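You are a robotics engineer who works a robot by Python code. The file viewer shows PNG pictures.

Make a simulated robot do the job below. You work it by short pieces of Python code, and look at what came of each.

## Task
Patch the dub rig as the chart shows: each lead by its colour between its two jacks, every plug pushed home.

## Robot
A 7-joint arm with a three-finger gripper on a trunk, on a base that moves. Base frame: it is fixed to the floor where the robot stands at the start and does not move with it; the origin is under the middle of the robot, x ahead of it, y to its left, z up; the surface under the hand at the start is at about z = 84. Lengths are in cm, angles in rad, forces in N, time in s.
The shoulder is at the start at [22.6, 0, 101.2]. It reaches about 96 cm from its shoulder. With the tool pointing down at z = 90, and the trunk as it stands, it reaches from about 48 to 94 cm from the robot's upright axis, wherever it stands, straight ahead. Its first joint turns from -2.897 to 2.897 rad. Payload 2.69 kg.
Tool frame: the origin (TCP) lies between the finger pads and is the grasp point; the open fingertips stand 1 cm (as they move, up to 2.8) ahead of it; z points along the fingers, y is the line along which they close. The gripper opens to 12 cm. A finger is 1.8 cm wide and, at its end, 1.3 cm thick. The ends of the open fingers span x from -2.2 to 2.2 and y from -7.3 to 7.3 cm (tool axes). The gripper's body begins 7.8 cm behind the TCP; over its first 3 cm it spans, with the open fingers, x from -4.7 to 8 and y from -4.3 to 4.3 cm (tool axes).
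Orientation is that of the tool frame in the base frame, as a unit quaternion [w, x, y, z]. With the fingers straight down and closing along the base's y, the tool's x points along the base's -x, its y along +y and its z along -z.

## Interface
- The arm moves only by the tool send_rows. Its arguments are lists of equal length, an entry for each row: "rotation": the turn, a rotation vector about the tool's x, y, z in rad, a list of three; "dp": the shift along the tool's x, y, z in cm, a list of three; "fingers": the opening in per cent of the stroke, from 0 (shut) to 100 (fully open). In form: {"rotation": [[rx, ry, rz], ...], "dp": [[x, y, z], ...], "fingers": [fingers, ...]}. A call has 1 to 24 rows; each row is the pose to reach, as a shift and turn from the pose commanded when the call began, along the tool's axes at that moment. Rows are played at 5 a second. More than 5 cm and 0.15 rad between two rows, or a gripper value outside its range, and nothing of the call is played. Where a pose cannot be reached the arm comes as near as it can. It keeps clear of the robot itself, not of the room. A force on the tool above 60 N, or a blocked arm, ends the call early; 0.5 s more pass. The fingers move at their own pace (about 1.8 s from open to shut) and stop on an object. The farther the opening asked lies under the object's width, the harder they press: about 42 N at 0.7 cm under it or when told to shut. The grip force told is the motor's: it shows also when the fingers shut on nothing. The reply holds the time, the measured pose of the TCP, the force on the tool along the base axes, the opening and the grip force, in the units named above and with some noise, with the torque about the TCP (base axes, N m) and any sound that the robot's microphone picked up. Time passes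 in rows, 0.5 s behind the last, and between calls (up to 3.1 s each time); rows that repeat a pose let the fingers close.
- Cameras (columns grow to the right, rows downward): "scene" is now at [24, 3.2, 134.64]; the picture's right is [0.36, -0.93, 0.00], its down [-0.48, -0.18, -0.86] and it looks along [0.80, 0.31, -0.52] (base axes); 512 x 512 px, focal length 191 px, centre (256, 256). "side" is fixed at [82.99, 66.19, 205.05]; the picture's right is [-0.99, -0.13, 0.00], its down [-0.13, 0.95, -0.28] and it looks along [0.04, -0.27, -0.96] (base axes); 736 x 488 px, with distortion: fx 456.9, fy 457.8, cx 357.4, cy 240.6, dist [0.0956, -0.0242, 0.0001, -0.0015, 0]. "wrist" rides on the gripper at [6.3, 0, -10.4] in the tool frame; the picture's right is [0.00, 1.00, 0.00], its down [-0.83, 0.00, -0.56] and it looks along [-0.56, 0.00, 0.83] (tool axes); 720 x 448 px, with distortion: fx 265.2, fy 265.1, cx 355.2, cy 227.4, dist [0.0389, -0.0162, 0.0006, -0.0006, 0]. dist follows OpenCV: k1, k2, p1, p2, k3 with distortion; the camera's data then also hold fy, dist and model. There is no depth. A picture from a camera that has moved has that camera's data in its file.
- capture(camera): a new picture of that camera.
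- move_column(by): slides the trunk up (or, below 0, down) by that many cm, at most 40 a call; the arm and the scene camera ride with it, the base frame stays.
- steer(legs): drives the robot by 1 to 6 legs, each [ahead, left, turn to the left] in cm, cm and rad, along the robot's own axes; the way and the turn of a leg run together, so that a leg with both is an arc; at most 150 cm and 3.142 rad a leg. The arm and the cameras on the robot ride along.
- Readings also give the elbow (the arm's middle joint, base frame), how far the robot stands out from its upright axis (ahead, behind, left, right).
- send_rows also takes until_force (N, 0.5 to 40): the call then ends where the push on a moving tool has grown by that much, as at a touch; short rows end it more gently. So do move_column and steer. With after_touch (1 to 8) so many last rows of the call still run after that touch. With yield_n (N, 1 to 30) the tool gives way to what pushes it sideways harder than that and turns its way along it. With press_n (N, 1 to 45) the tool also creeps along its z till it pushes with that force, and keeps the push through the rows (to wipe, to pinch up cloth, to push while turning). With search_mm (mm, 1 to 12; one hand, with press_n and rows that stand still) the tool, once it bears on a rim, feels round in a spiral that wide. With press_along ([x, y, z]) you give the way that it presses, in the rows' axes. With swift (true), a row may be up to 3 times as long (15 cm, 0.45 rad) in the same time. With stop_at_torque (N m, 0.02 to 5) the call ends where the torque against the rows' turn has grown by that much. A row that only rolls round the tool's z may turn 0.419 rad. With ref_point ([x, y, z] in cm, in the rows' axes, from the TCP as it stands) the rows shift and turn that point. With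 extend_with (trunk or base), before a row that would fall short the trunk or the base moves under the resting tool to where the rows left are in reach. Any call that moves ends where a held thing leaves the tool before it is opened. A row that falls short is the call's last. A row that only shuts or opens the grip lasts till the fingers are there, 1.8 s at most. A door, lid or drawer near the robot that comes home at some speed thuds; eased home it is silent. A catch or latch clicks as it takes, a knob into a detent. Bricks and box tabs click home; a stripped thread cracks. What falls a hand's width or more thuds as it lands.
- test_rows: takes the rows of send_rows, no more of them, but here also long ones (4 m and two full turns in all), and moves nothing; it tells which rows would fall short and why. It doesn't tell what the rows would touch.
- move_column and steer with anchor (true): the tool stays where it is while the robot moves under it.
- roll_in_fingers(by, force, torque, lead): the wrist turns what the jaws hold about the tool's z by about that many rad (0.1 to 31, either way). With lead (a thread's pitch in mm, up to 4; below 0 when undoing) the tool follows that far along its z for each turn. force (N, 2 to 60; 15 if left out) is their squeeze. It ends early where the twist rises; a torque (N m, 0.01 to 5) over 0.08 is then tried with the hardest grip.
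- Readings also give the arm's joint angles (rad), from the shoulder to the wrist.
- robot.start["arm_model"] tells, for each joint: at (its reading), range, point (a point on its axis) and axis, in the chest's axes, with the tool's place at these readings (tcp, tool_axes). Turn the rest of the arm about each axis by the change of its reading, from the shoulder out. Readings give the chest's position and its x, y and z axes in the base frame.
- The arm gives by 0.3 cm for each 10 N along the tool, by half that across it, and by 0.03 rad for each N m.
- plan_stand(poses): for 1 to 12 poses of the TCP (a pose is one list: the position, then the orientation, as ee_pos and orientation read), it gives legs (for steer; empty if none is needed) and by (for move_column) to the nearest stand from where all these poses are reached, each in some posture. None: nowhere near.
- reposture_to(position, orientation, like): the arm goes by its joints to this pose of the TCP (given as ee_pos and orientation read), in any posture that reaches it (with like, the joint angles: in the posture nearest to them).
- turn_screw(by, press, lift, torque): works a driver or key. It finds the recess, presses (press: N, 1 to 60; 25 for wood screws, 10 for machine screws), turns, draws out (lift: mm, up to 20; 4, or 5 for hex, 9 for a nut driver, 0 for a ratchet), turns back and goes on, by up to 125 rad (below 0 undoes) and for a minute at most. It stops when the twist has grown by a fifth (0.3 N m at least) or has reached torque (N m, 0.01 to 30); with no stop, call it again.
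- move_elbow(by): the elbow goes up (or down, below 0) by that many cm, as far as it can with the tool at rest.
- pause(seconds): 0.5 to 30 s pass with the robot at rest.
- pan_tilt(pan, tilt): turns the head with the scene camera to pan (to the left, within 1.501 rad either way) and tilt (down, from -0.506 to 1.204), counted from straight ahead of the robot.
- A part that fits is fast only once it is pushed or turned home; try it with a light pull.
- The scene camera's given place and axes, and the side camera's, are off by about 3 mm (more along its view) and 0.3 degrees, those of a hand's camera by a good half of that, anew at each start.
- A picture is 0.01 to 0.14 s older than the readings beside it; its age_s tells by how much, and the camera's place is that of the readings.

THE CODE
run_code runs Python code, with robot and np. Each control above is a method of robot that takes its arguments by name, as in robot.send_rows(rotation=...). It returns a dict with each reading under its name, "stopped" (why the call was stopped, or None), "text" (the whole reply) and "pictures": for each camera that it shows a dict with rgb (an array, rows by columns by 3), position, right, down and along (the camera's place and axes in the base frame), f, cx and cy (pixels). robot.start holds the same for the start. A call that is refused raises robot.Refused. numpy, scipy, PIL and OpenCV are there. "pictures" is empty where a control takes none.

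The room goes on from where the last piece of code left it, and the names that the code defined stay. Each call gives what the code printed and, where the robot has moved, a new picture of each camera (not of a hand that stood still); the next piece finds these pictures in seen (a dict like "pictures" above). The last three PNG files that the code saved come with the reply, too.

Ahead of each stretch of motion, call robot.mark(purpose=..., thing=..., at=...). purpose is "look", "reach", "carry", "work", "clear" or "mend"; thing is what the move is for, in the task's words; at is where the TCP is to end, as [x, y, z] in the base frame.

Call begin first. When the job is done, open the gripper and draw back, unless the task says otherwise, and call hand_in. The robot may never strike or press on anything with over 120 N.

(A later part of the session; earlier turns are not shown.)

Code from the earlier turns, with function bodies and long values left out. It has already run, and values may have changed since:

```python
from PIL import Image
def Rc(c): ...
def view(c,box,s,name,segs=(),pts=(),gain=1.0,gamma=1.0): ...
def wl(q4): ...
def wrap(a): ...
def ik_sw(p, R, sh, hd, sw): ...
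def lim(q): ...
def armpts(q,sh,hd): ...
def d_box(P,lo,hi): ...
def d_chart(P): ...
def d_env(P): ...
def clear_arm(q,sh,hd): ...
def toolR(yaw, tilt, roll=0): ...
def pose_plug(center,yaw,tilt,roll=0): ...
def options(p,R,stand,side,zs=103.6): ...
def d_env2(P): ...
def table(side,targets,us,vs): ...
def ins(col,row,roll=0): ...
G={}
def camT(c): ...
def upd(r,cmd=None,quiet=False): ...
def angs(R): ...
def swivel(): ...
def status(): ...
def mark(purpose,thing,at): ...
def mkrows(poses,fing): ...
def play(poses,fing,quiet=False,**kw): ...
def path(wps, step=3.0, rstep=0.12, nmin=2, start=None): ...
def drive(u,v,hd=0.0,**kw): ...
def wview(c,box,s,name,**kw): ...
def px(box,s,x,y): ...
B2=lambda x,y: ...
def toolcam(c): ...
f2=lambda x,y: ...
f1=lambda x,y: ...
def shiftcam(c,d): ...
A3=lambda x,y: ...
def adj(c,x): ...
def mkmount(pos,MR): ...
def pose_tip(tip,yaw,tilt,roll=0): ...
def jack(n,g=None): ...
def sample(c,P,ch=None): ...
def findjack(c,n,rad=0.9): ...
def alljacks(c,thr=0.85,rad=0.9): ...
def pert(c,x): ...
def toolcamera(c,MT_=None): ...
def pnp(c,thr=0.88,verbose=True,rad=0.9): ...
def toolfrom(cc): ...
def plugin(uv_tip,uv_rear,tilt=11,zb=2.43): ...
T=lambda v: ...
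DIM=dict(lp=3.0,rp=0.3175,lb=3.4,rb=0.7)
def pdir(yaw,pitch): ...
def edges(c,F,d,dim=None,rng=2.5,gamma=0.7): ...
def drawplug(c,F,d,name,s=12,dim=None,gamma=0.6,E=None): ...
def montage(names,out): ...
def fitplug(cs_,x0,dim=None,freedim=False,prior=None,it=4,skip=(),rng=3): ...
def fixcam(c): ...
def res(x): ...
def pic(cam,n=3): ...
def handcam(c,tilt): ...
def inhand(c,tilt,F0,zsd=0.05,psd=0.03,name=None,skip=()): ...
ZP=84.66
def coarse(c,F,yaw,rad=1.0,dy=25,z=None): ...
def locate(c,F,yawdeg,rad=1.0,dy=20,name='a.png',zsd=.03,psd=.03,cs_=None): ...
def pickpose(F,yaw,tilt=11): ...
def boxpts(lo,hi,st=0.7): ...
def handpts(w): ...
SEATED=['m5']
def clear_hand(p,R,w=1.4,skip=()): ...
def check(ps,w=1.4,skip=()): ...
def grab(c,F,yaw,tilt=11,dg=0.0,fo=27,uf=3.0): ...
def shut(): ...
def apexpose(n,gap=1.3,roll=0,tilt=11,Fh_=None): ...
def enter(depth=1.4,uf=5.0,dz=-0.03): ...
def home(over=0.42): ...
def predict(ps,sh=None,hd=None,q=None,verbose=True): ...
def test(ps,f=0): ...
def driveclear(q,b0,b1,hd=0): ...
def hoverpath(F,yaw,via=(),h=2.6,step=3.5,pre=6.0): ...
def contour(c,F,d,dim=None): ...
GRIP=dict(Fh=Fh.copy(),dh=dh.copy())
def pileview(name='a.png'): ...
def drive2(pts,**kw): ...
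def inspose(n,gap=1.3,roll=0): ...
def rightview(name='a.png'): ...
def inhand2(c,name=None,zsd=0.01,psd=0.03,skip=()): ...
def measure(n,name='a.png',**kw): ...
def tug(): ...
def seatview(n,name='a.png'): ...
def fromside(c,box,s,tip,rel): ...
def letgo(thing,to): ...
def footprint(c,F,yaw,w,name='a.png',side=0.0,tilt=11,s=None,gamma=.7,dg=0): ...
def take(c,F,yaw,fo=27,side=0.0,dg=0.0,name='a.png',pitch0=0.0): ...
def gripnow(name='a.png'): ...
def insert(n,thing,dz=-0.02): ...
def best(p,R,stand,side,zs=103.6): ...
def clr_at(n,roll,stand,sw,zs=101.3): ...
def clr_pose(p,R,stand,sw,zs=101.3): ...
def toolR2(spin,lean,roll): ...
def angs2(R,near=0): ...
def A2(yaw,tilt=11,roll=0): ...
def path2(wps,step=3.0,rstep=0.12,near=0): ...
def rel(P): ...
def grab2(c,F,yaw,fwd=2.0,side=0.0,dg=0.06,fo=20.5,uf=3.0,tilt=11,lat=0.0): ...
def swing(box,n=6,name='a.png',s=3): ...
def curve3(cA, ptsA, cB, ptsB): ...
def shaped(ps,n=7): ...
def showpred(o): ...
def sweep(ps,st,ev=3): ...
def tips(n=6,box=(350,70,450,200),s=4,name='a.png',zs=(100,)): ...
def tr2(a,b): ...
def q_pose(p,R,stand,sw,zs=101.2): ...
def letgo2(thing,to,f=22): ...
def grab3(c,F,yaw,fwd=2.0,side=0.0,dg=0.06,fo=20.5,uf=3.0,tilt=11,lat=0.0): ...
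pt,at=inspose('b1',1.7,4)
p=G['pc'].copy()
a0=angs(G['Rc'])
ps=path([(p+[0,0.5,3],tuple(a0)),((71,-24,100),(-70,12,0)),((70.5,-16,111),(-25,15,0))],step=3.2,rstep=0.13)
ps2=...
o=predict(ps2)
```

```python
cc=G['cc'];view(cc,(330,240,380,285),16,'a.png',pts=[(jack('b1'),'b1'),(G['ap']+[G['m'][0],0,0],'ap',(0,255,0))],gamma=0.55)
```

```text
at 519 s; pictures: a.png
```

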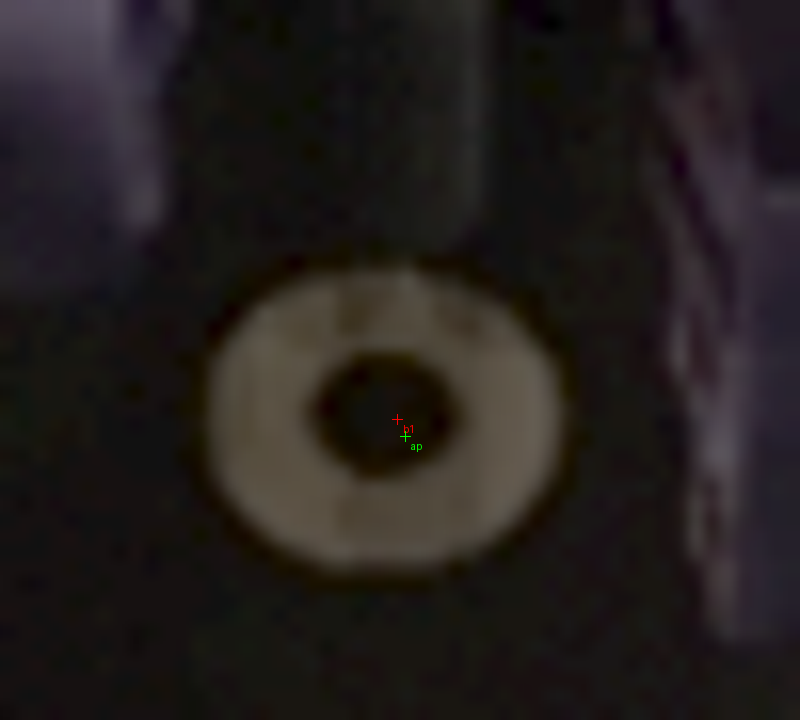

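```python
def measure2(n,name='a.png',thr=0.78,**kw):
    c=pic('wrist',4);cc=pnp(c,thr=thr);pv_,Rv=toolfrom(cc)
    Fh,dh=inhand2(c,name,**kw)
    ap=pv_+Rv@(Fh+DIM['lp']*dh);d=Rv@dh;m=jack(n)-ap
    print('tool',pv_,angs(Rv),'jack-apex',m,'plug yaw,pitch',np.degrees([np.arctan2(d[1],d[0]),np.arcsin(d[2])]))
    G.update(m=m,d=d,Fh=Fh,dh=dh,ap=ap,pv=pv_,Rv=Rv,cc=cc,pread=G['p'].copy());return m
print({k:(np.round(v[0],1),np.round(v[1:],2)) for k,v in alljacks(pic('wrist',4),0.6,0.9).items()})
m=measure2('b1',skip=('bs',))
view(G['cc'],(330,240,380,285),16,'b.png',pts=[(jack('b1'),'b1'),(G['ap']+[G['m'][0],0,0],'ap',(0,255,0))],gamma=0.55)
```

```text
Traceback (most recent call last):
  File "code176", line 7, in <module>
    print({k:(np.round(v[0],1),np.round(v[1:],2)) for k,v in alljacks(pic('wrist',4),0.6,0.9).items()})
                               ~~~~~~~~^^^^^^^^^
ValueError: setting an array element with a sequence. The requested array has an inhomogeneous shape after 1 dimensions. The detected shape was (2,) + inhomogeneous part.
at 519 s; pictures: none, as the robot has not moved
```

```python
print(alljacks(pic('wrist',4),0.6,0.9))
m=measure2('b1',skip=('bs',))
view(G['cc'],(330,240,380,285),16,'b.png',pts=[(jack('b1'),'b1'),(G['ap']+[G['m'][0],0,0],'ap',(0,255,0))],gamma=0.55)
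```

```text
{'b1': (array([353.57, 265.5 ]), np.float32(0.8597033), array([93.56, 19.  , 88.47])), 'b5': (array([ 64.9 , 248.92]), np.float32(0.9436269), array([93.56, -3.24, 88.49]))}
pnp ['b1', 'b5'] corr [-0.1   0.    0.07] [ 0.01 -0.   -0.05] rms px 0.01
in hand: F [-2.54 -0.06  2.9 ] yaw,pitch [-1.05 -3.58] was [-2.49 -0.04  2.89] [ 0.39 -4.48] rms 0.21
tool [85.72 19.27 90.65] [ 0.63 15.63  3.66] jack-apex [ 1.64 -0.11 -0.13] plug yaw,pitch [-0.34  1.12]
at 519 s; pictures: a.png, b.png
```

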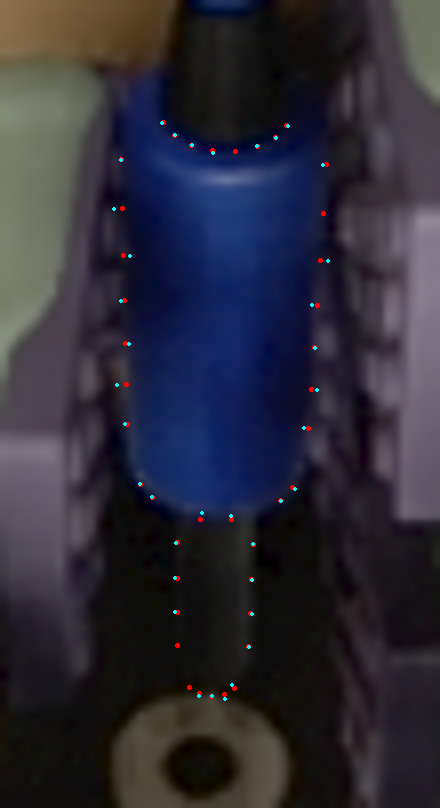

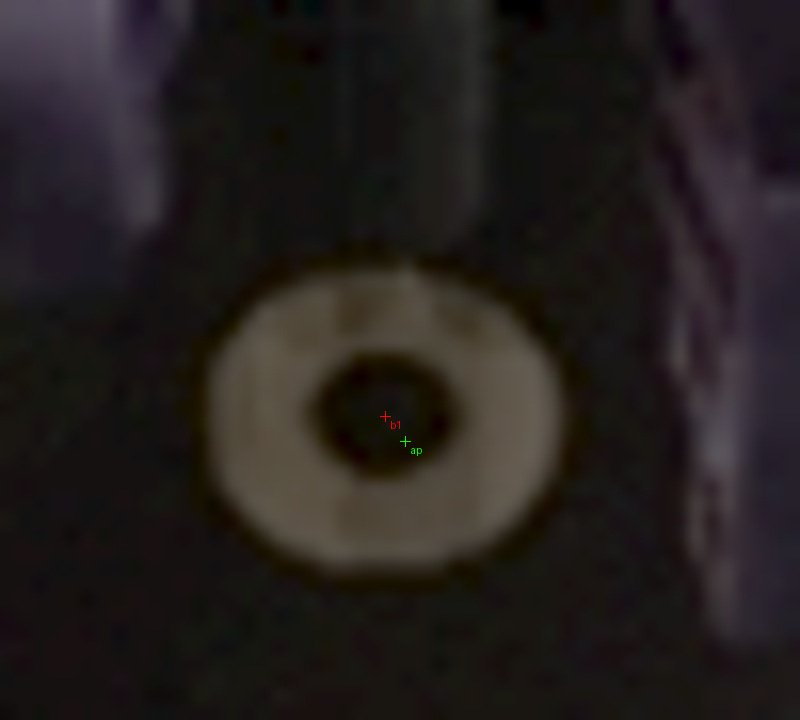

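```python
print(insert('b1','blue lead, second plug',dz=0.0));status()
```

```text
enter: stopped stopped in row 8: the force on the tool changed by as much as was asked; the commanded pose now lies on the row's line, as far along as the tool got depth 0.3 F [0.31 0.06 0.1 ] M [-0.01 -0.02  0.01] None
barrel front - jack [-3.02  0.06 -0.01]
False
t=521.4 stop=stopped in row 8: the force on the tool changed by as much as was asked; the commanded pose now lies on the row's line, as far along as the tool got p=[87.64 19.   90.56] ang=[ 0.08 15.56  3.73] err=[0. 0. 0.] w=1.43 gf=41.4 F=[0.31 0.06 0.1 ] M=[-0.01 -0.02  0.01]
   q=[-0.03  1.87 -1.56  1.54 -1.54  1.66 -1.59] sw=-78 E=[ 78.11 -15.51 111.5 ] W=[ 81.38  20.47 113.23] sh=[ 43.8  -19.93 100.92] hd=0.000 clr=3.8
    {"joints allow a turn about the tool's z of": [4.538, -1.396], 'stopped in row 8': "the force on the tool changed by as much as was asked; the commanded pose now lies on the row's line, as far along as the tool got"}
at 521 s; pictures: scene, wrist, side, a.png
```

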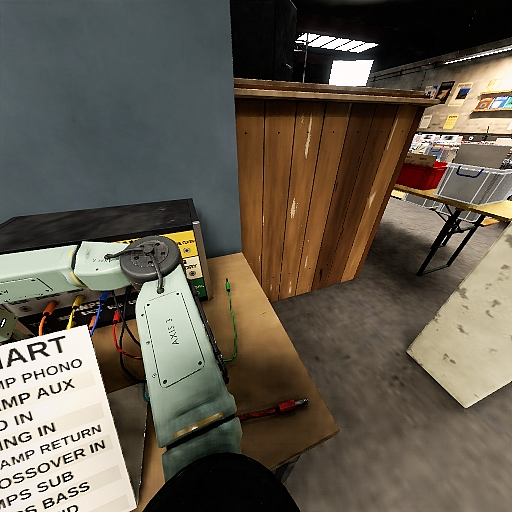

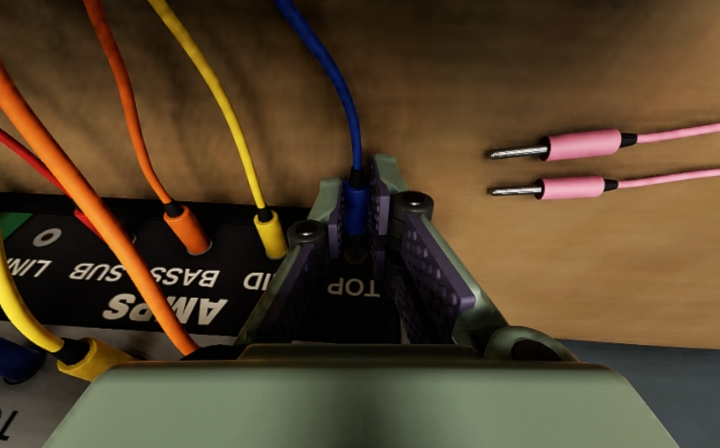

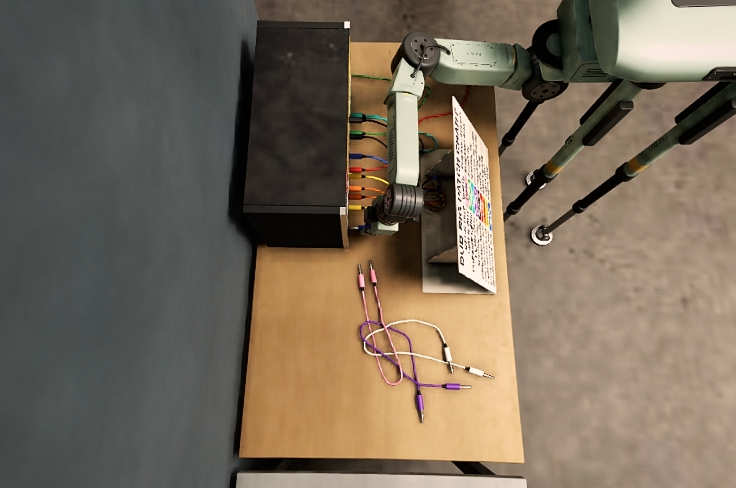

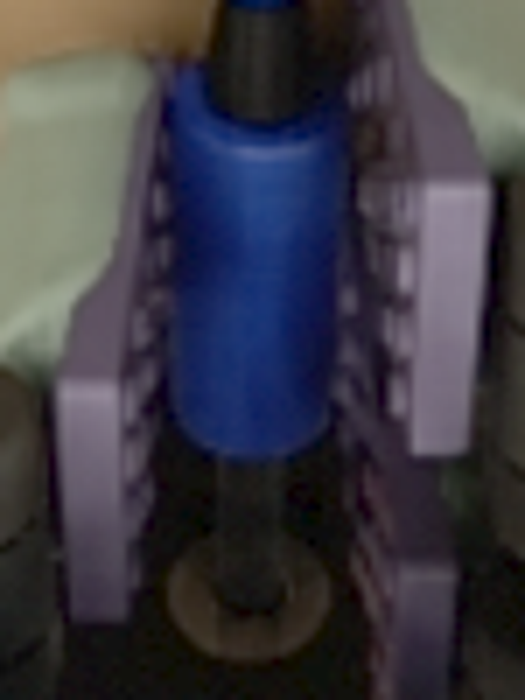

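```python
c=pic('wrist',12)
o=alljacks(c,0.4,0.9);print(o)
cc=pnp(c,thr=0.6);pv_,Rv=toolfrom(cc)
for Fh_,dh_ in [(G['Fh'],G['dh']),(np.array([-2.49,-0.04,2.89]),np.array([-0.9637,0.007,0.267]))]:
    ap=pv_+Rv@(Fh_+3.0*dh_);print(ap-jack('b1'))
ap=pv_+Rv@(G['Fh']+3.0*G['dh'])
view(cc,(335,225,375,272),18,'a.png',pts=[(jack('b1'),'b1'),(ap,'ap',(0,255,0))],gamma=0.7,gain=3.0)
print(G['p'],G['p_home'],G['home'],GRIP)
```

```text
{'b1': (array([355.13, 254.62]), np.float32(0.5644885), array([93.56, 19.13, 88.55])), 'b5': (array([ 46.8 , 236.61]), np.float32(0.9545124), array([93.56, -3.12, 88.51]))}
pnp ['b5'] corr [-0.11 -0.09  0.04] [-0.02  0.01 -0.05] rms px 0.01
[0.03 0.02 0.04]
[-0.02  0.12 -0.01]
[87.64 19.   90.56] [90.33 19.07 90.57] [90.36 19.04 90.46] {'Fh': array([-2.49, -0.04,  2.89]), 'dh': array([-0.96,  0.01,  0.27])}
at 521 s; pictures: a.png
```

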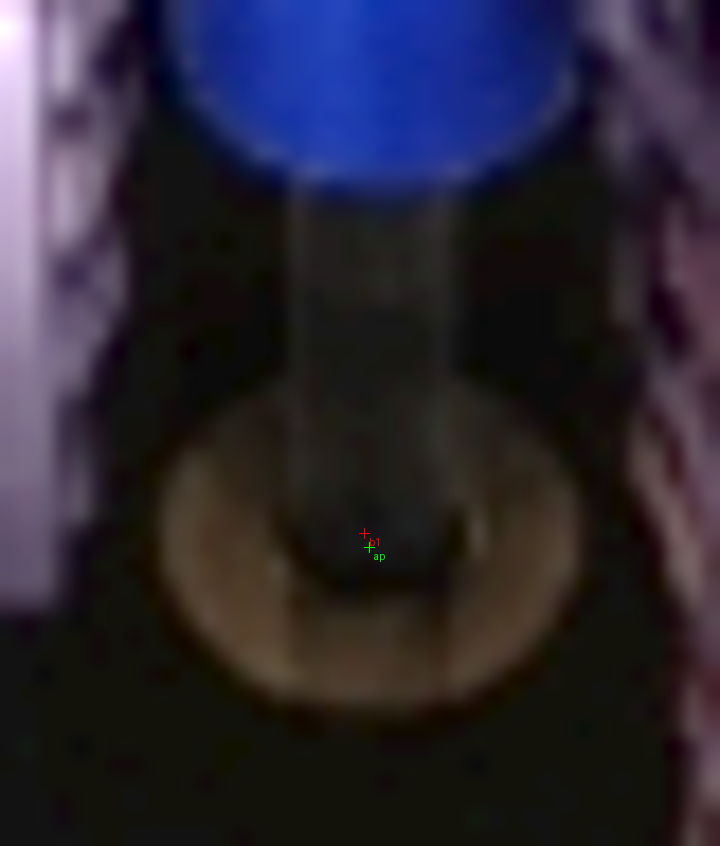

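```python
p,R=G['pc'].copy(),G['Rc'].copy()
r=play([(p+[0.1,0,0],R),(p+[0.2,0,0],R),(p+[0.28,0,0],R),(p+[0.28,0,0],R),(p+[0.28,0,0],R),(p+[0.28,0,0],R)],0,quiet=True)
print(G['p'],G['p']-p,G['F'],G['M'],r['stopped'])
c=pic('wrist',8);view(c,(335,225,375,272),18,'a.png',gamma=0.7,gain=3.0)
```

```text
[87.73 19.02 90.56] [0.09 0.02 0.  ] [-0.75  0.49  0.3 ] [-0.   -0.04  0.03] None
at 523 s; pictures: scene, wrist, side, a.png
```

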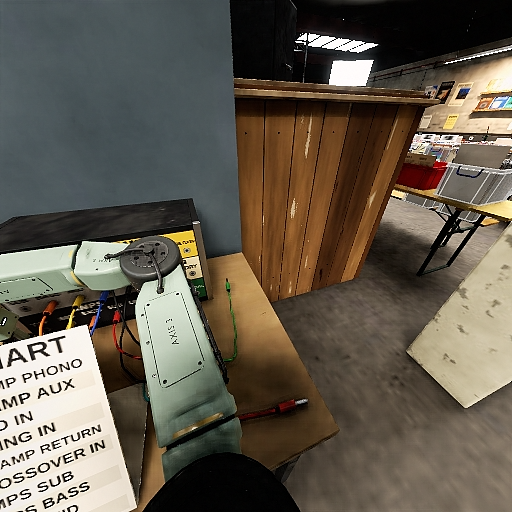

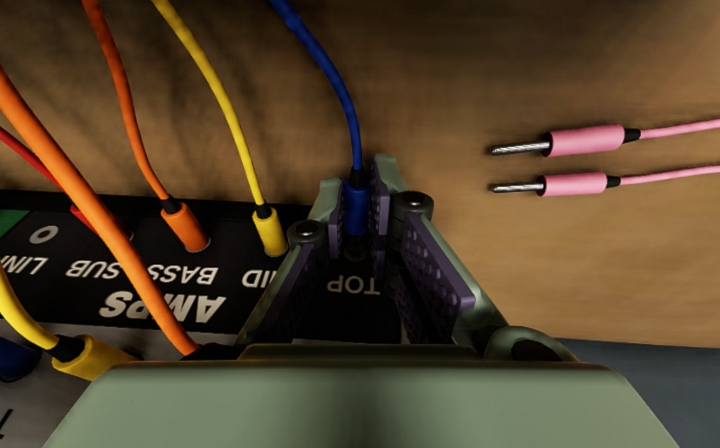

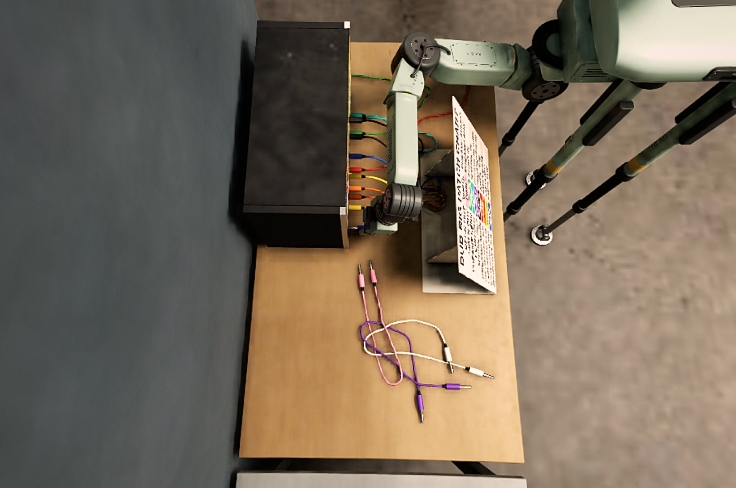

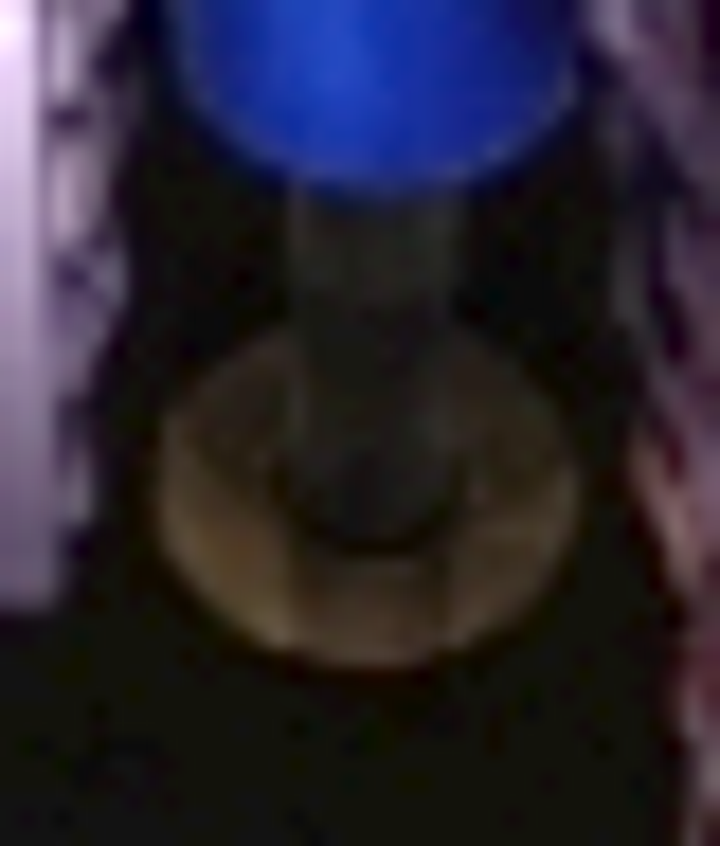

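```python
p,R=G['pc'].copy(),G['Rc'].copy()
r=play([(p+[x,0,0.01],R) for x in (0.12,0.28,0.5,0.75,1.0)],0,until_force=7.0,quiet=True)
print(G['p'],G['p']-p,G['F'],G['M'],r['stopped'],r.get('heard'))
seatview('b1')
```

```text
[88.29 19.08 90.68] [0.37 0.08 0.12] [0.08 0.7  2.6 ] [ 0.01 -0.06  0.03] stopped in row 5: the force on the tool changed by as much as was asked; the commanded pose now lies on the row's line, as far along as the tool got None
barrel front - jack [-2.09  0.01  0.  ]
at 524 s; pictures: scene, wrist, side, a.png
```

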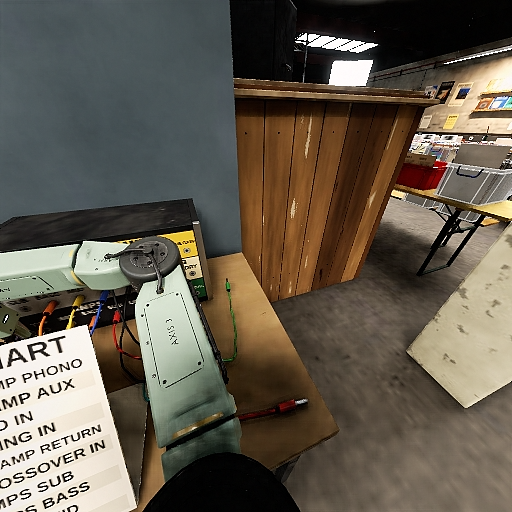

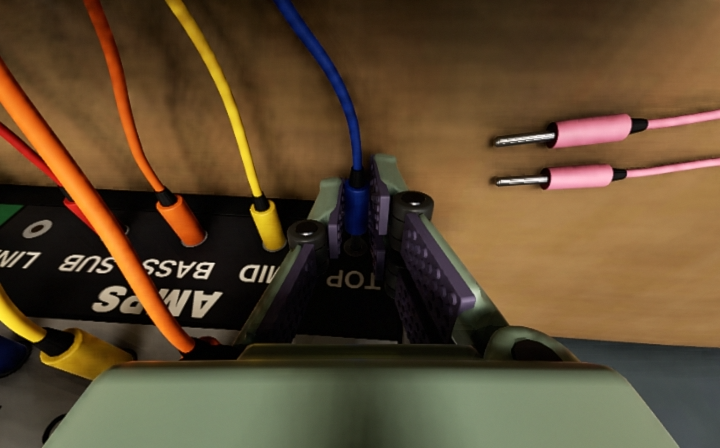

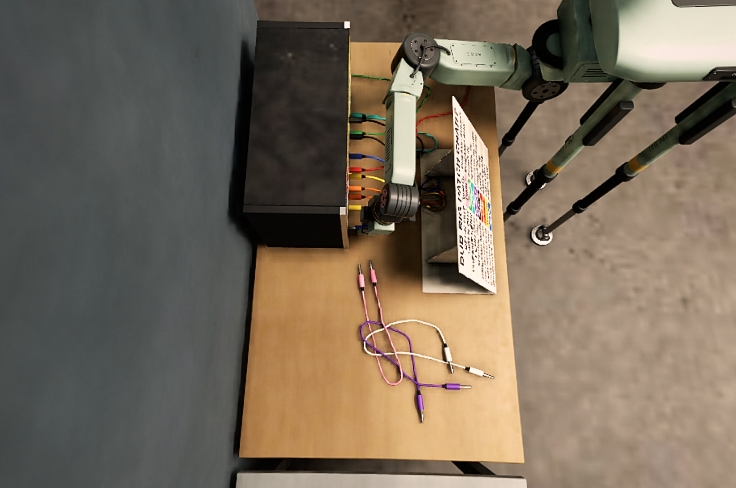

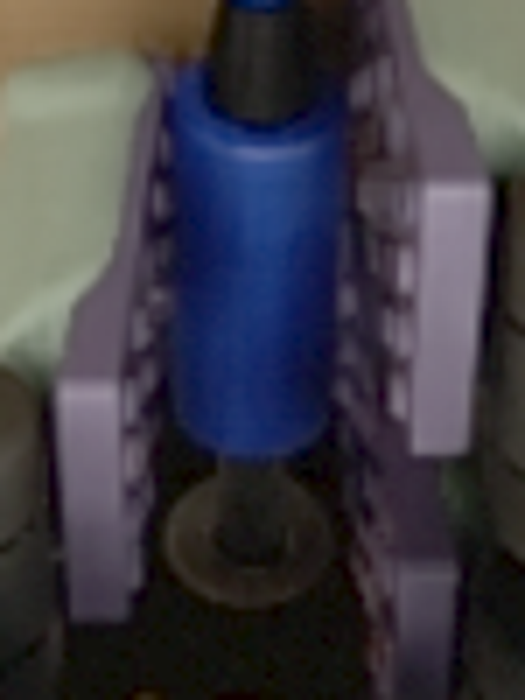

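```python
def home2(rem,lat=(0,0),over=0.42):
    p,R=G['pc'].copy(),G['Rc'].copy();u0=G['p'][0];n=int(np.ceil((rem+over)/0.3));l=np.array([0,lat[0],lat[1]])
    r=play([(p+[(rem+over)*k/n,0,0]+l,R) for k in range(1,n+1)],0,until_force=24.0,quiet=True)
    print('home: stopped',r['stopped'],'short',round(rem-(G['p'][0]-u0),2),'F',G['F'],'M',G['M'],'heard',r.get('heard'));return r.get('heard')
h=home2(2.09,(0.01,0.06))
if h: tug();SEATED.append('b1')
seatview('b1')
```

```text
home: stopped None short 0.18 F [-14.73  -3.58   3.  ] M [-0.08  0.34 -0.13] heard snap
tug: F [-0.64 -0.33  3.6 ] moved -0.0 None
barrel front - jack [-0.34  0.05  0.17]
at 527 s; pictures: scene, wrist, side, a.png
```

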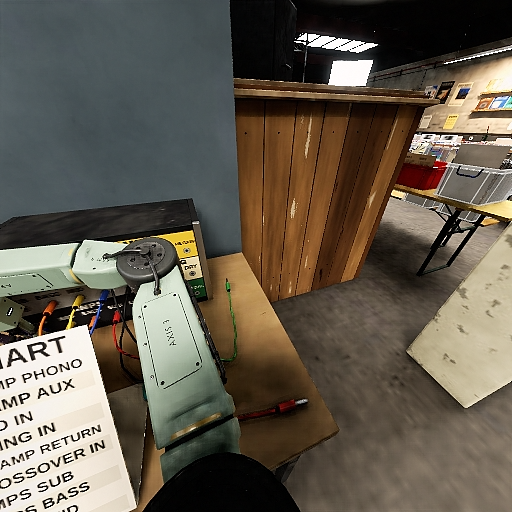

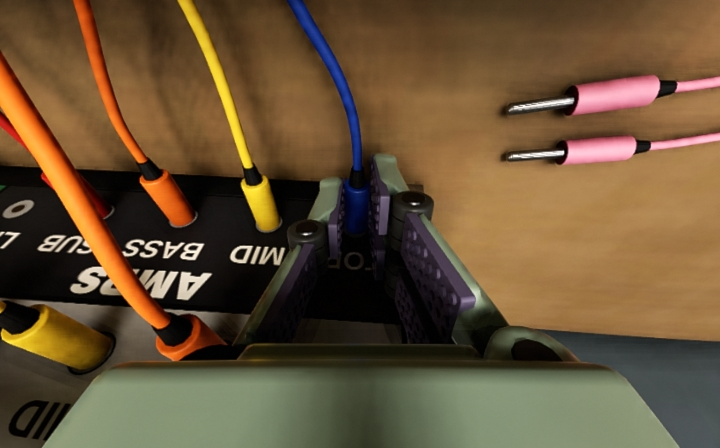

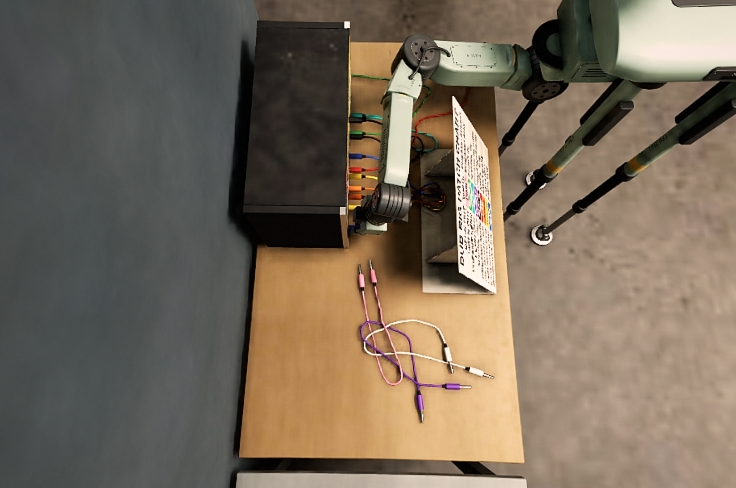

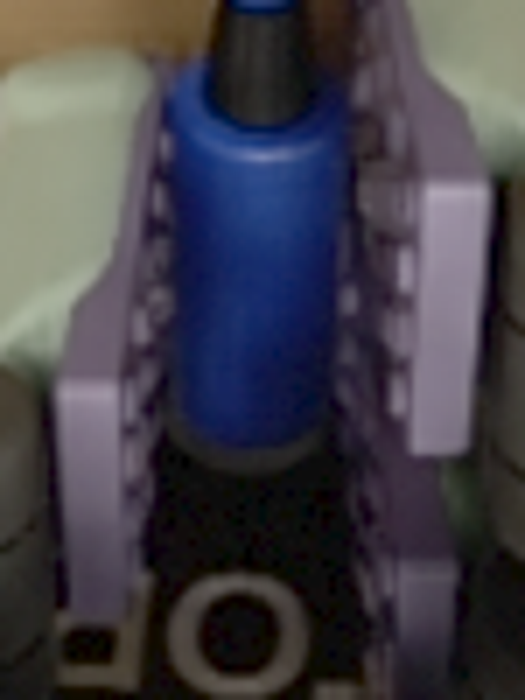

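```python
p,R=G['pc'].copy(),G['Rc'].copy();u0=G['p'][0]
r=play([(p+[-.18,0,0.03],R)]*3,0,quiet=True);print(G['F'],G['p'][0]-u0,r.get('heard'))
seatview('b1')
S=pic('side',4);view(S,(400,30,520,150),7,'b.png',gamma=0.8)
```

```text
[4.53 2.48 2.2 ] -0.012303665295618771 None
barrel front - jack [-0.32  0.07  0.25]
at 528 s; pictures: scene, wrist, side, a.png, b.png
```

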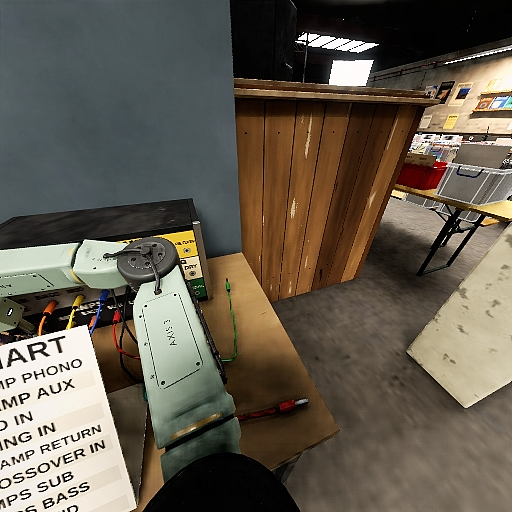

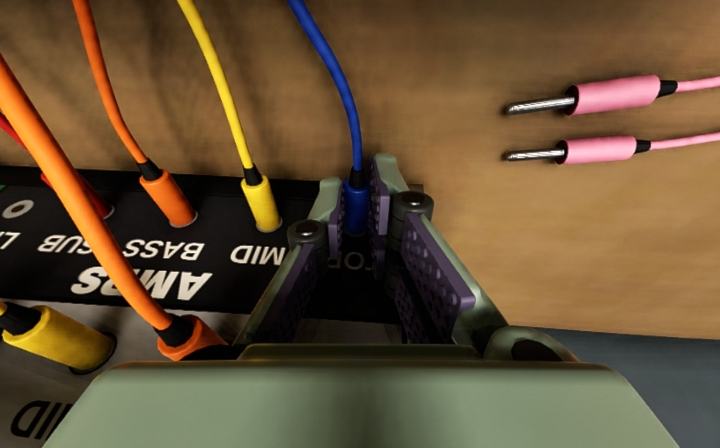

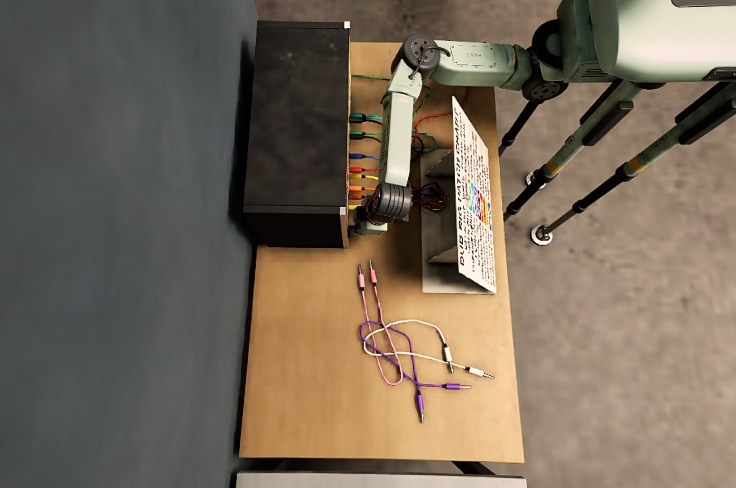

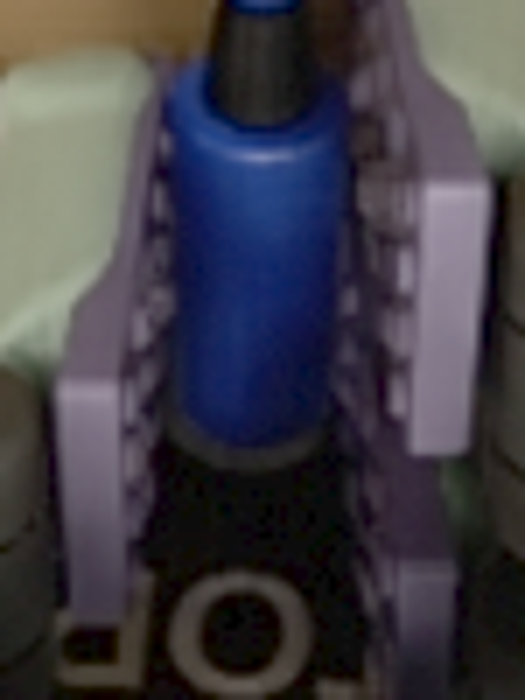

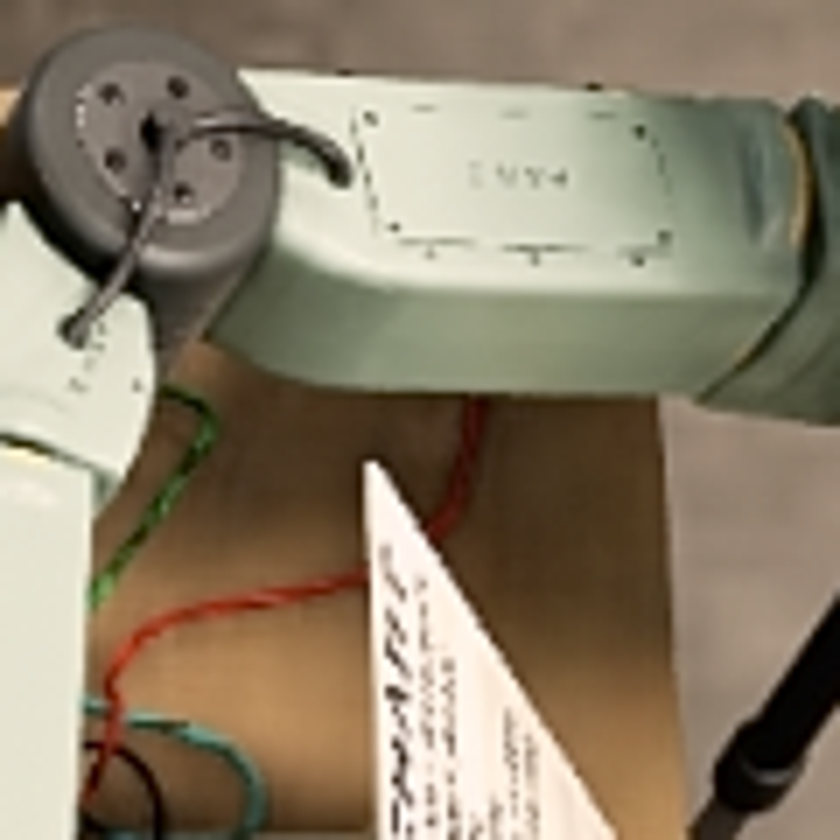

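```python
Fr=np.array([57.4,-37,ZP]);yr=-92
pg,Rg=pickpose(Fr,yr);print(pg)
for st in [(3,-17),(6,-17),(8,-17),(10,-15),(8,-12),(10,-20),(6,-20)]:
    print(st,[clr_pose(pg,Rg,(*st,0),-sw) for sw in (60,75,90,105)])
p=G['pc'].copy();a0=tuple(angs2(G['Rc'],0))
ps=path2([(p+[-1.3,0.1,2],a0),((86.5,19.6,98),(0,16,4)),((85,18.5,108),(0,17,3)),((83.5,8,113.5),(-8,19,0)),((82,-8,114),(-40,16,0)),((79,-22,112),(-75,8,6)),((77,-32,108),A2(-92))],step=3.5,rstep=0.13)
check(ps,3.2,skip=('b1',));o=predict(ps);showpred(o)
```

```text
[ 57.51 -33.9   87.13]
(3, -17) [(24.3, 19.8, 0.02, 1.61), (24.3, 19.8, 0.26, 1.58), (23.8, 19.8, 0.19, 1.54), (18.2, 15.4, -0.05, 1.47)]
(6, -17) [(21.9, 19.8, 0.01, 1.7), (21.9, 19.8, 0.17, 1.67), (21.9, 19.8, 0.17, 1.61), (17.6, 15.2, -0.05, 1.54)]
(8, -17) [(20.4, 19.8, 0.01, 1.77), (20.4, 19.8, 0.12, 1.73), (20.4, 19.8, 0.12, 1.67), (17.1, 15.1, -0.05, 1.59)]
(10, -15) [(18.9, 19.8, 0.01, 1.88), (18.9, 19.8, 0.09, 1.83), (18.9, 19.8, 0.09, 1.77), (17.7, 15.5, -0.04, 1.69)]
(8, -12) [(20.4, 19.8, 0.01, 1.86), (20.4, 19.8, 0.19, 1.82), (20.4, 19.8, 0.19, 1.77), (19.5, 16.3, -0.02, 1.7)]
(10, -20) [(18.9, 19.8, 0.01, 1.77), (18.9, 19.8, 0.03, 1.71), (18.9, 19.8, 0.03, 1.64), (15.3, 14.5, -0.06, 1.56)]
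(6, -20) [(21.9, 19.8, 0.01, 1.64), (21.9, 19.8, 0.14, 1.6), (21.7, 19.8, 0.14, 1.54), (16.4, 14.7, -0.06, 1.46)]
n 24 {'rig': (1.5, 0), 'chart': (5.3, 3), 'b2': (2.1, 0), 'm2': (1.8, 0), 'wrist-chart': 13.7}
pred q_end [ 1.41  2.05 -0.99  1.97 -1.02  1.99 -0.78] sw [-78, -78, -80, -86, -90, -84] -81 min clr 2.7 min lim 0.02
sw [-78, -78, -78, -78, -78, -78, -78, -78, -80, -81, -83, -84, -86, -87, -89, -90, -90, -89, -87, -86, -84, -83, -81, -81]
clr [3.4, 3.1, 2.7, 2.7, 3.0, 3.7, 5.4, 7.8, 9.9, 11.9, 12.2, 12.2, 12.2, 12.2, 12.2, 12.2, 12.2, 12.2, 12.2, 12.2, 12.2, 12.2, 12.2, 12.2]
q5 [-1.5, -1.5, -1.5, -1.5, -1.4, -1.4, -1.4, -1.3, -1.3, -1.3, -1.3, -1.3, -1.2, -1.2, -1.2, -1.1, -1.1, -1.1, -1.0, -1.0, -1.0, -1.0, -1.0, -1.0]
lim [0.28, 0.25, 0.21, 0.17, 0.13, 0.09, 0.05, 0.03, 0.03, 0.04, 0.06, 0.07, 0.06, 0.05, 0.05, 0.03, 0.02, 0.03, 0.03, 0.03, 0.03, 0.03, 0.03, 0.02]
at 528 s; pictures: none, as the robot has not moved
```

```python
letgo('blue lead, second plug',(85,18.5,108))
p=G['pc'].copy();a0=tuple(angs2(G['Rc'],0))
ps=path2([(p+[-1.3,0.1,2],a0),((86.5,19.6,98),(0,16,4)),((85,18.5,108),(0,19,3)),((83.5,8,113.5),(-8,22,0)),((82,-8,113.5),(-40,19,0)),((79,-22,110),(-72,10,6)),((75,-35,102),A2(-92))],step=3.5,rstep=0.13)
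check(ps,3.2,skip=('b1',));o=predict(ps)
driveclear(o[-1][0],G['base'],(7,-15))
play(ps[:5],27,quiet=True) if False else None
mark('reach','red lead, second plug',pg)
play(ps,27)
drive(7,-15,0)
Wh=pic('wrist',4);Image.fromarray(Wh['rgb']).resize((1440,896),Image.BICUBIC).save('c.png')
```

```text
n 25 {'rig': (1.4, 0), 'chart': (5.2, 3), 'b2': (2.1, 0), 'm2': (1.8, 0), 'wrist-chart': 13.8}
pred q_end [ 1.5   1.89 -1.02  2.13 -1.13  1.97 -0.78] sw [-78, -78, -80, -86, -92, -89, -87] -87 min clr 2.7 min lim 0.02
drive clearance arm/hand [12.04 14.39]
t=534.2 stop=None p=[ 75.08 -33.96 102.81] ang=[-90.69  10.78  -1.05] err=[-0.3  -0.02 -0.04] w=3.2 gf=0.0 F=[-0.36 -0.46 -0.3 ] M=[ 0.03 -0.02  0.02]
   q=[ 1.51  1.94 -1.01  2.14 -1.1   1.92 -0.79] sw=-85 E=[ 48.73 -52.62 115.67] W=[ 74.67 -29.58 125.91] sh=[ 43.78 -19.92 101.02] hd=0.000 clr=12.3
    {"joints allow a turn about the tool's z of": [0.0, -2.269]}
t=534.7 stop=None p=[ 74.66 -34.88 102.05] ang=[-92.21  11.07  -0.53] err=[-0.34  0.12  0.05] w=3.2 gf=0.0 F=[ 0.85 -0.5   0.1 ] M=[ 0.04 -0.01 -0.01]
   q=[ 1.53  1.93 -1.02  2.15 -1.11  1.93 -0.79] sw=-85 E=[ 48.08 -52.92 115.23] W=[ 74.68 -30.47 125.08] sh=[ 43.78 -19.93 101.02] hd=0.000 clr=12.3
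    {"joints allow a turn about the tool's z of": [0.175, -2.269]}
t=536.4 stop=None p=[ 59.88 -30.25 102.05] ang=[-92.2   11.16  -0.61] err=[0. 0. 0.] w=3.2 gf=0.2 F=[-1.    0.02 -0.1 ] M=[-0.02 -0.03  0.03]
   q=[ 1.53  1.93 -1.02  2.15 -1.11  1.93 -0.79] sw=-85 E=[ 33.45 -48.35 115.29] W=[ 60.04 -25.9  125.14] sh=[ 29.15 -15.36 101.08] hd=-0.001 clr=19.9
at 536 s; pictures: scene, wrist, side, c.png
```

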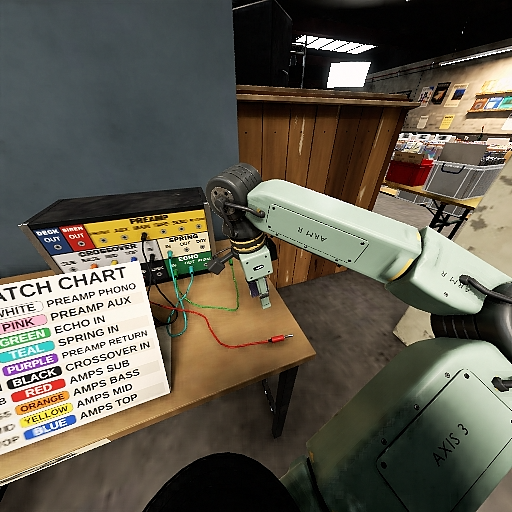

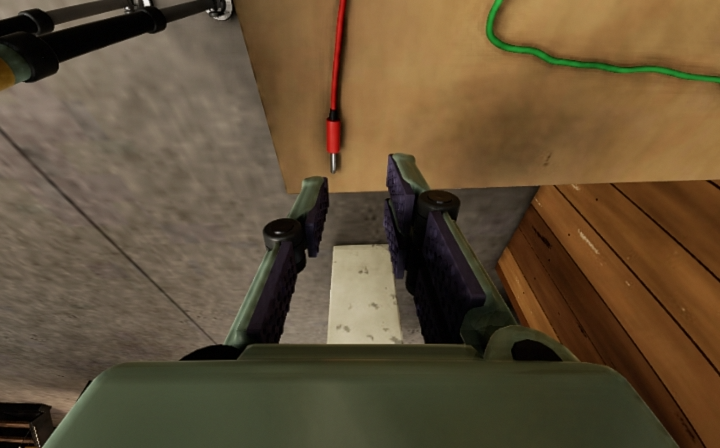

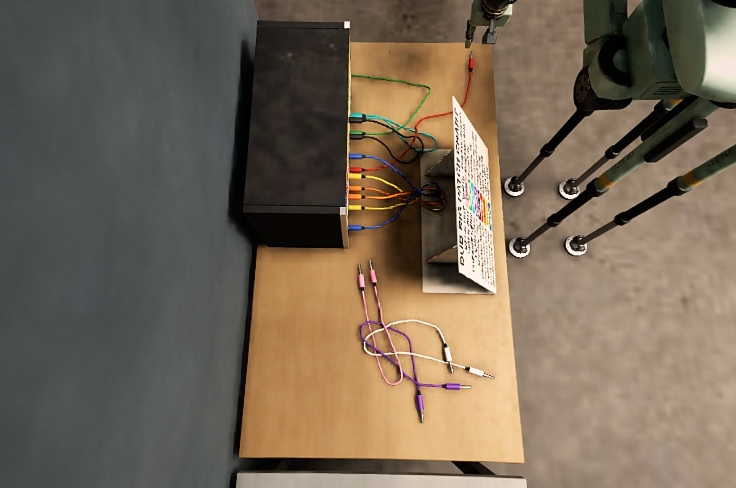

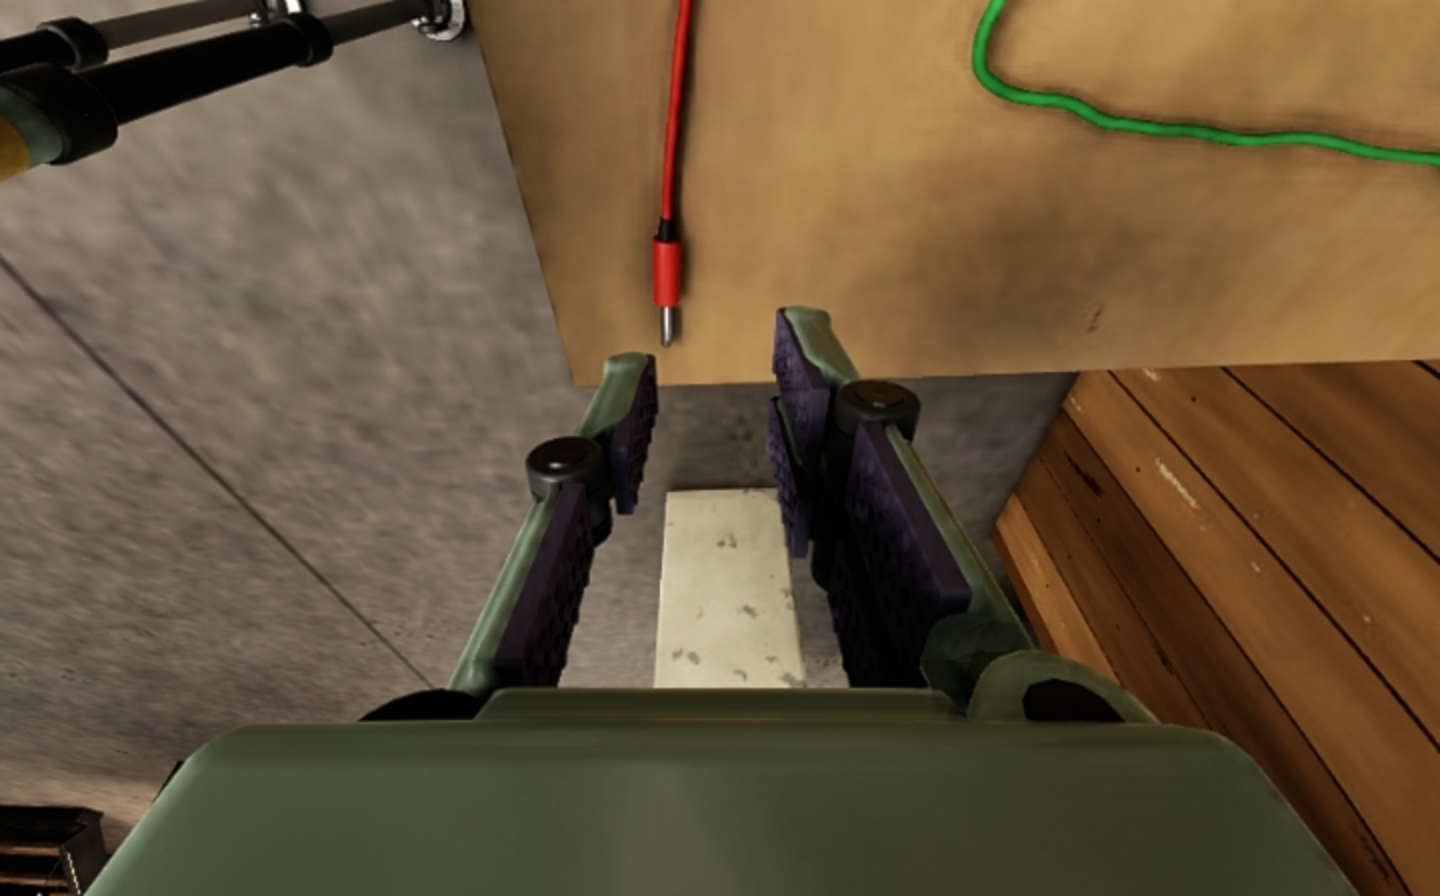

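```python
F,yw=locate(Wh,Fr,-94,rad=1.5,psd=.05,zsd=.005,name=None)
pg,Rg=pickpose(F,yw)
ps=path([(pg+[0,0.2,7],(yw,11,0)),(pg+[0,0,2.6],(yw,11,0))],step=3.2);o=predict(ps)
play(ps,27)
Wh=pic('wrist',4);F,yw=locate(Wh,F,yw,rad=.7,psd=.1,zsd=.005)
```

```text
plug F [ 57.65 -36.2   84.66] yaw,pitch [-95.92  -2.01] rms 0.3
pred q_end [ 1.65  1.78 -1.28  2.35 -1.34  1.77 -0.74] sw [-85, -85, -85, -85, -85, -85] -85 min clr 18.6 min lim 0.09
t=538.4 stop=None p=[ 58.09 -33.15  89.73] ang=[-95.62  11.12   0.2 ] err=[ 0.12 -0.04  0.  ] w=3.2 gf=0.0 F=[-0.12 -0.19 -0.3 ] M=[-0.   -0.01  0.01]
   q=[ 1.66  1.82 -1.29  2.34 -1.33  1.73 -0.76] sw=-82 E=[ 29.62 -50.12 111.  ] W=[ 58.75 -28.76 112.89] sh=[ 29.11 -15.35 101.04] hd=0.001 clr=18.6
    {"joints allow a turn about the tool's z of": [1.222, -2.269]}
plug F [ 57.53 -36.3   84.66] yaw,pitch [-95.64  -1.68] rms 0.39
at 538 s; pictures: scene, wrist, side, a.png
```

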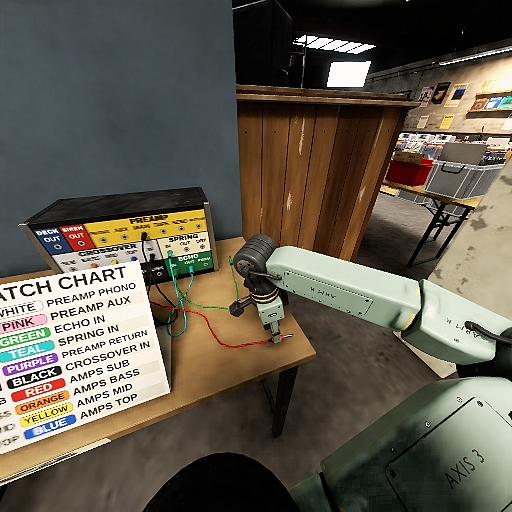

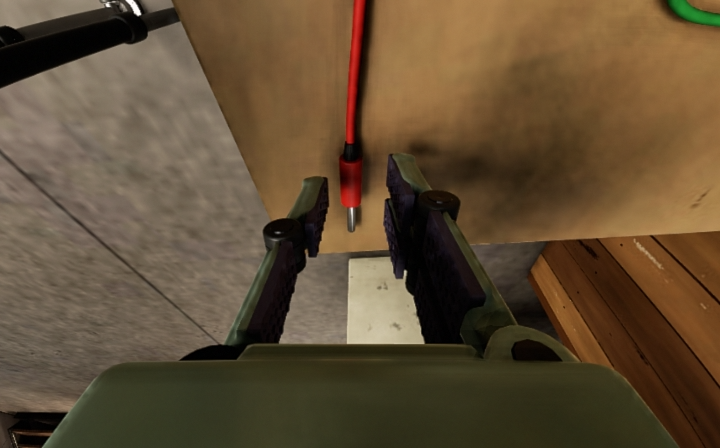

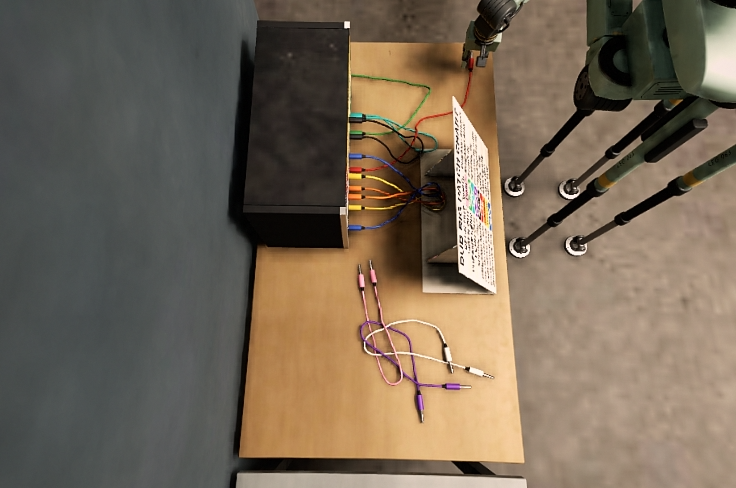

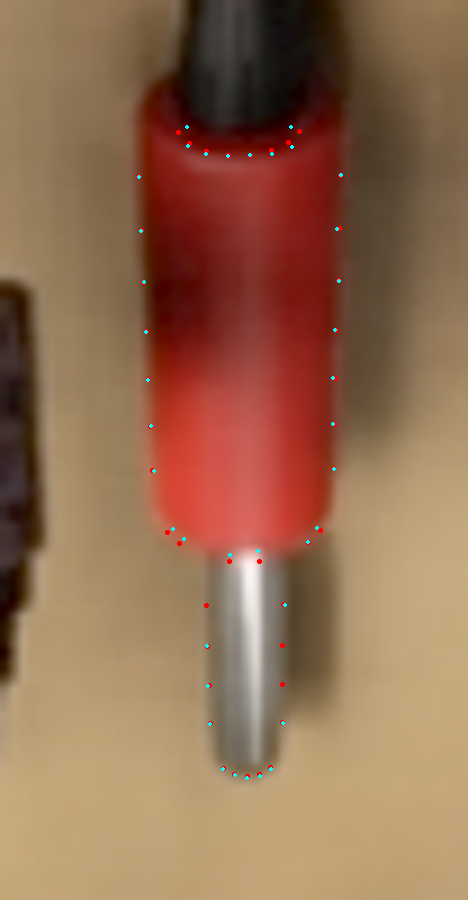

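```python
print(take(Wh,F,yw,fo=27,dg=.06),GRIP)
```

```text
delta [-0.43 -0.06 -2.56]
touch [ 57.72 -33.29  87.2 ] [-0.21 -0.08  0.5 ]
t=542.3 stop=None p=[ 57.72 -33.3   87.2 ] ang=[-96.17  10.55   0.06] err=[-0.   -0.01  0.13] w=1.44 gf=42.1 F=[-0.52 -0.14  2.4 ] M=[ 0.02 -0.    0.03]
   q=[ 1.67  1.79 -1.35  2.37 -1.39  1.7  -0.74] sw=-83 E=[ 29.1  -50.47 109.69] W=[ 58.28 -29.09 110.38] sh=[ 29.1  -15.35 101.05] hd=0.001 clr=18.5
    {"joints allow a turn about the tool's z of": [1.92, -2.269]}
in hand: F [-2.49  0.01  2.89] yaw,pitch [-1.97 -1.6 ] dz -0.0 rms 0.41
True {'Fh': array([-2.49,  0.01,  2.89]), 'dh': array([-0.98, -0.03,  0.22])}
at 542 s; pictures: scene, wrist, side, a.png
```

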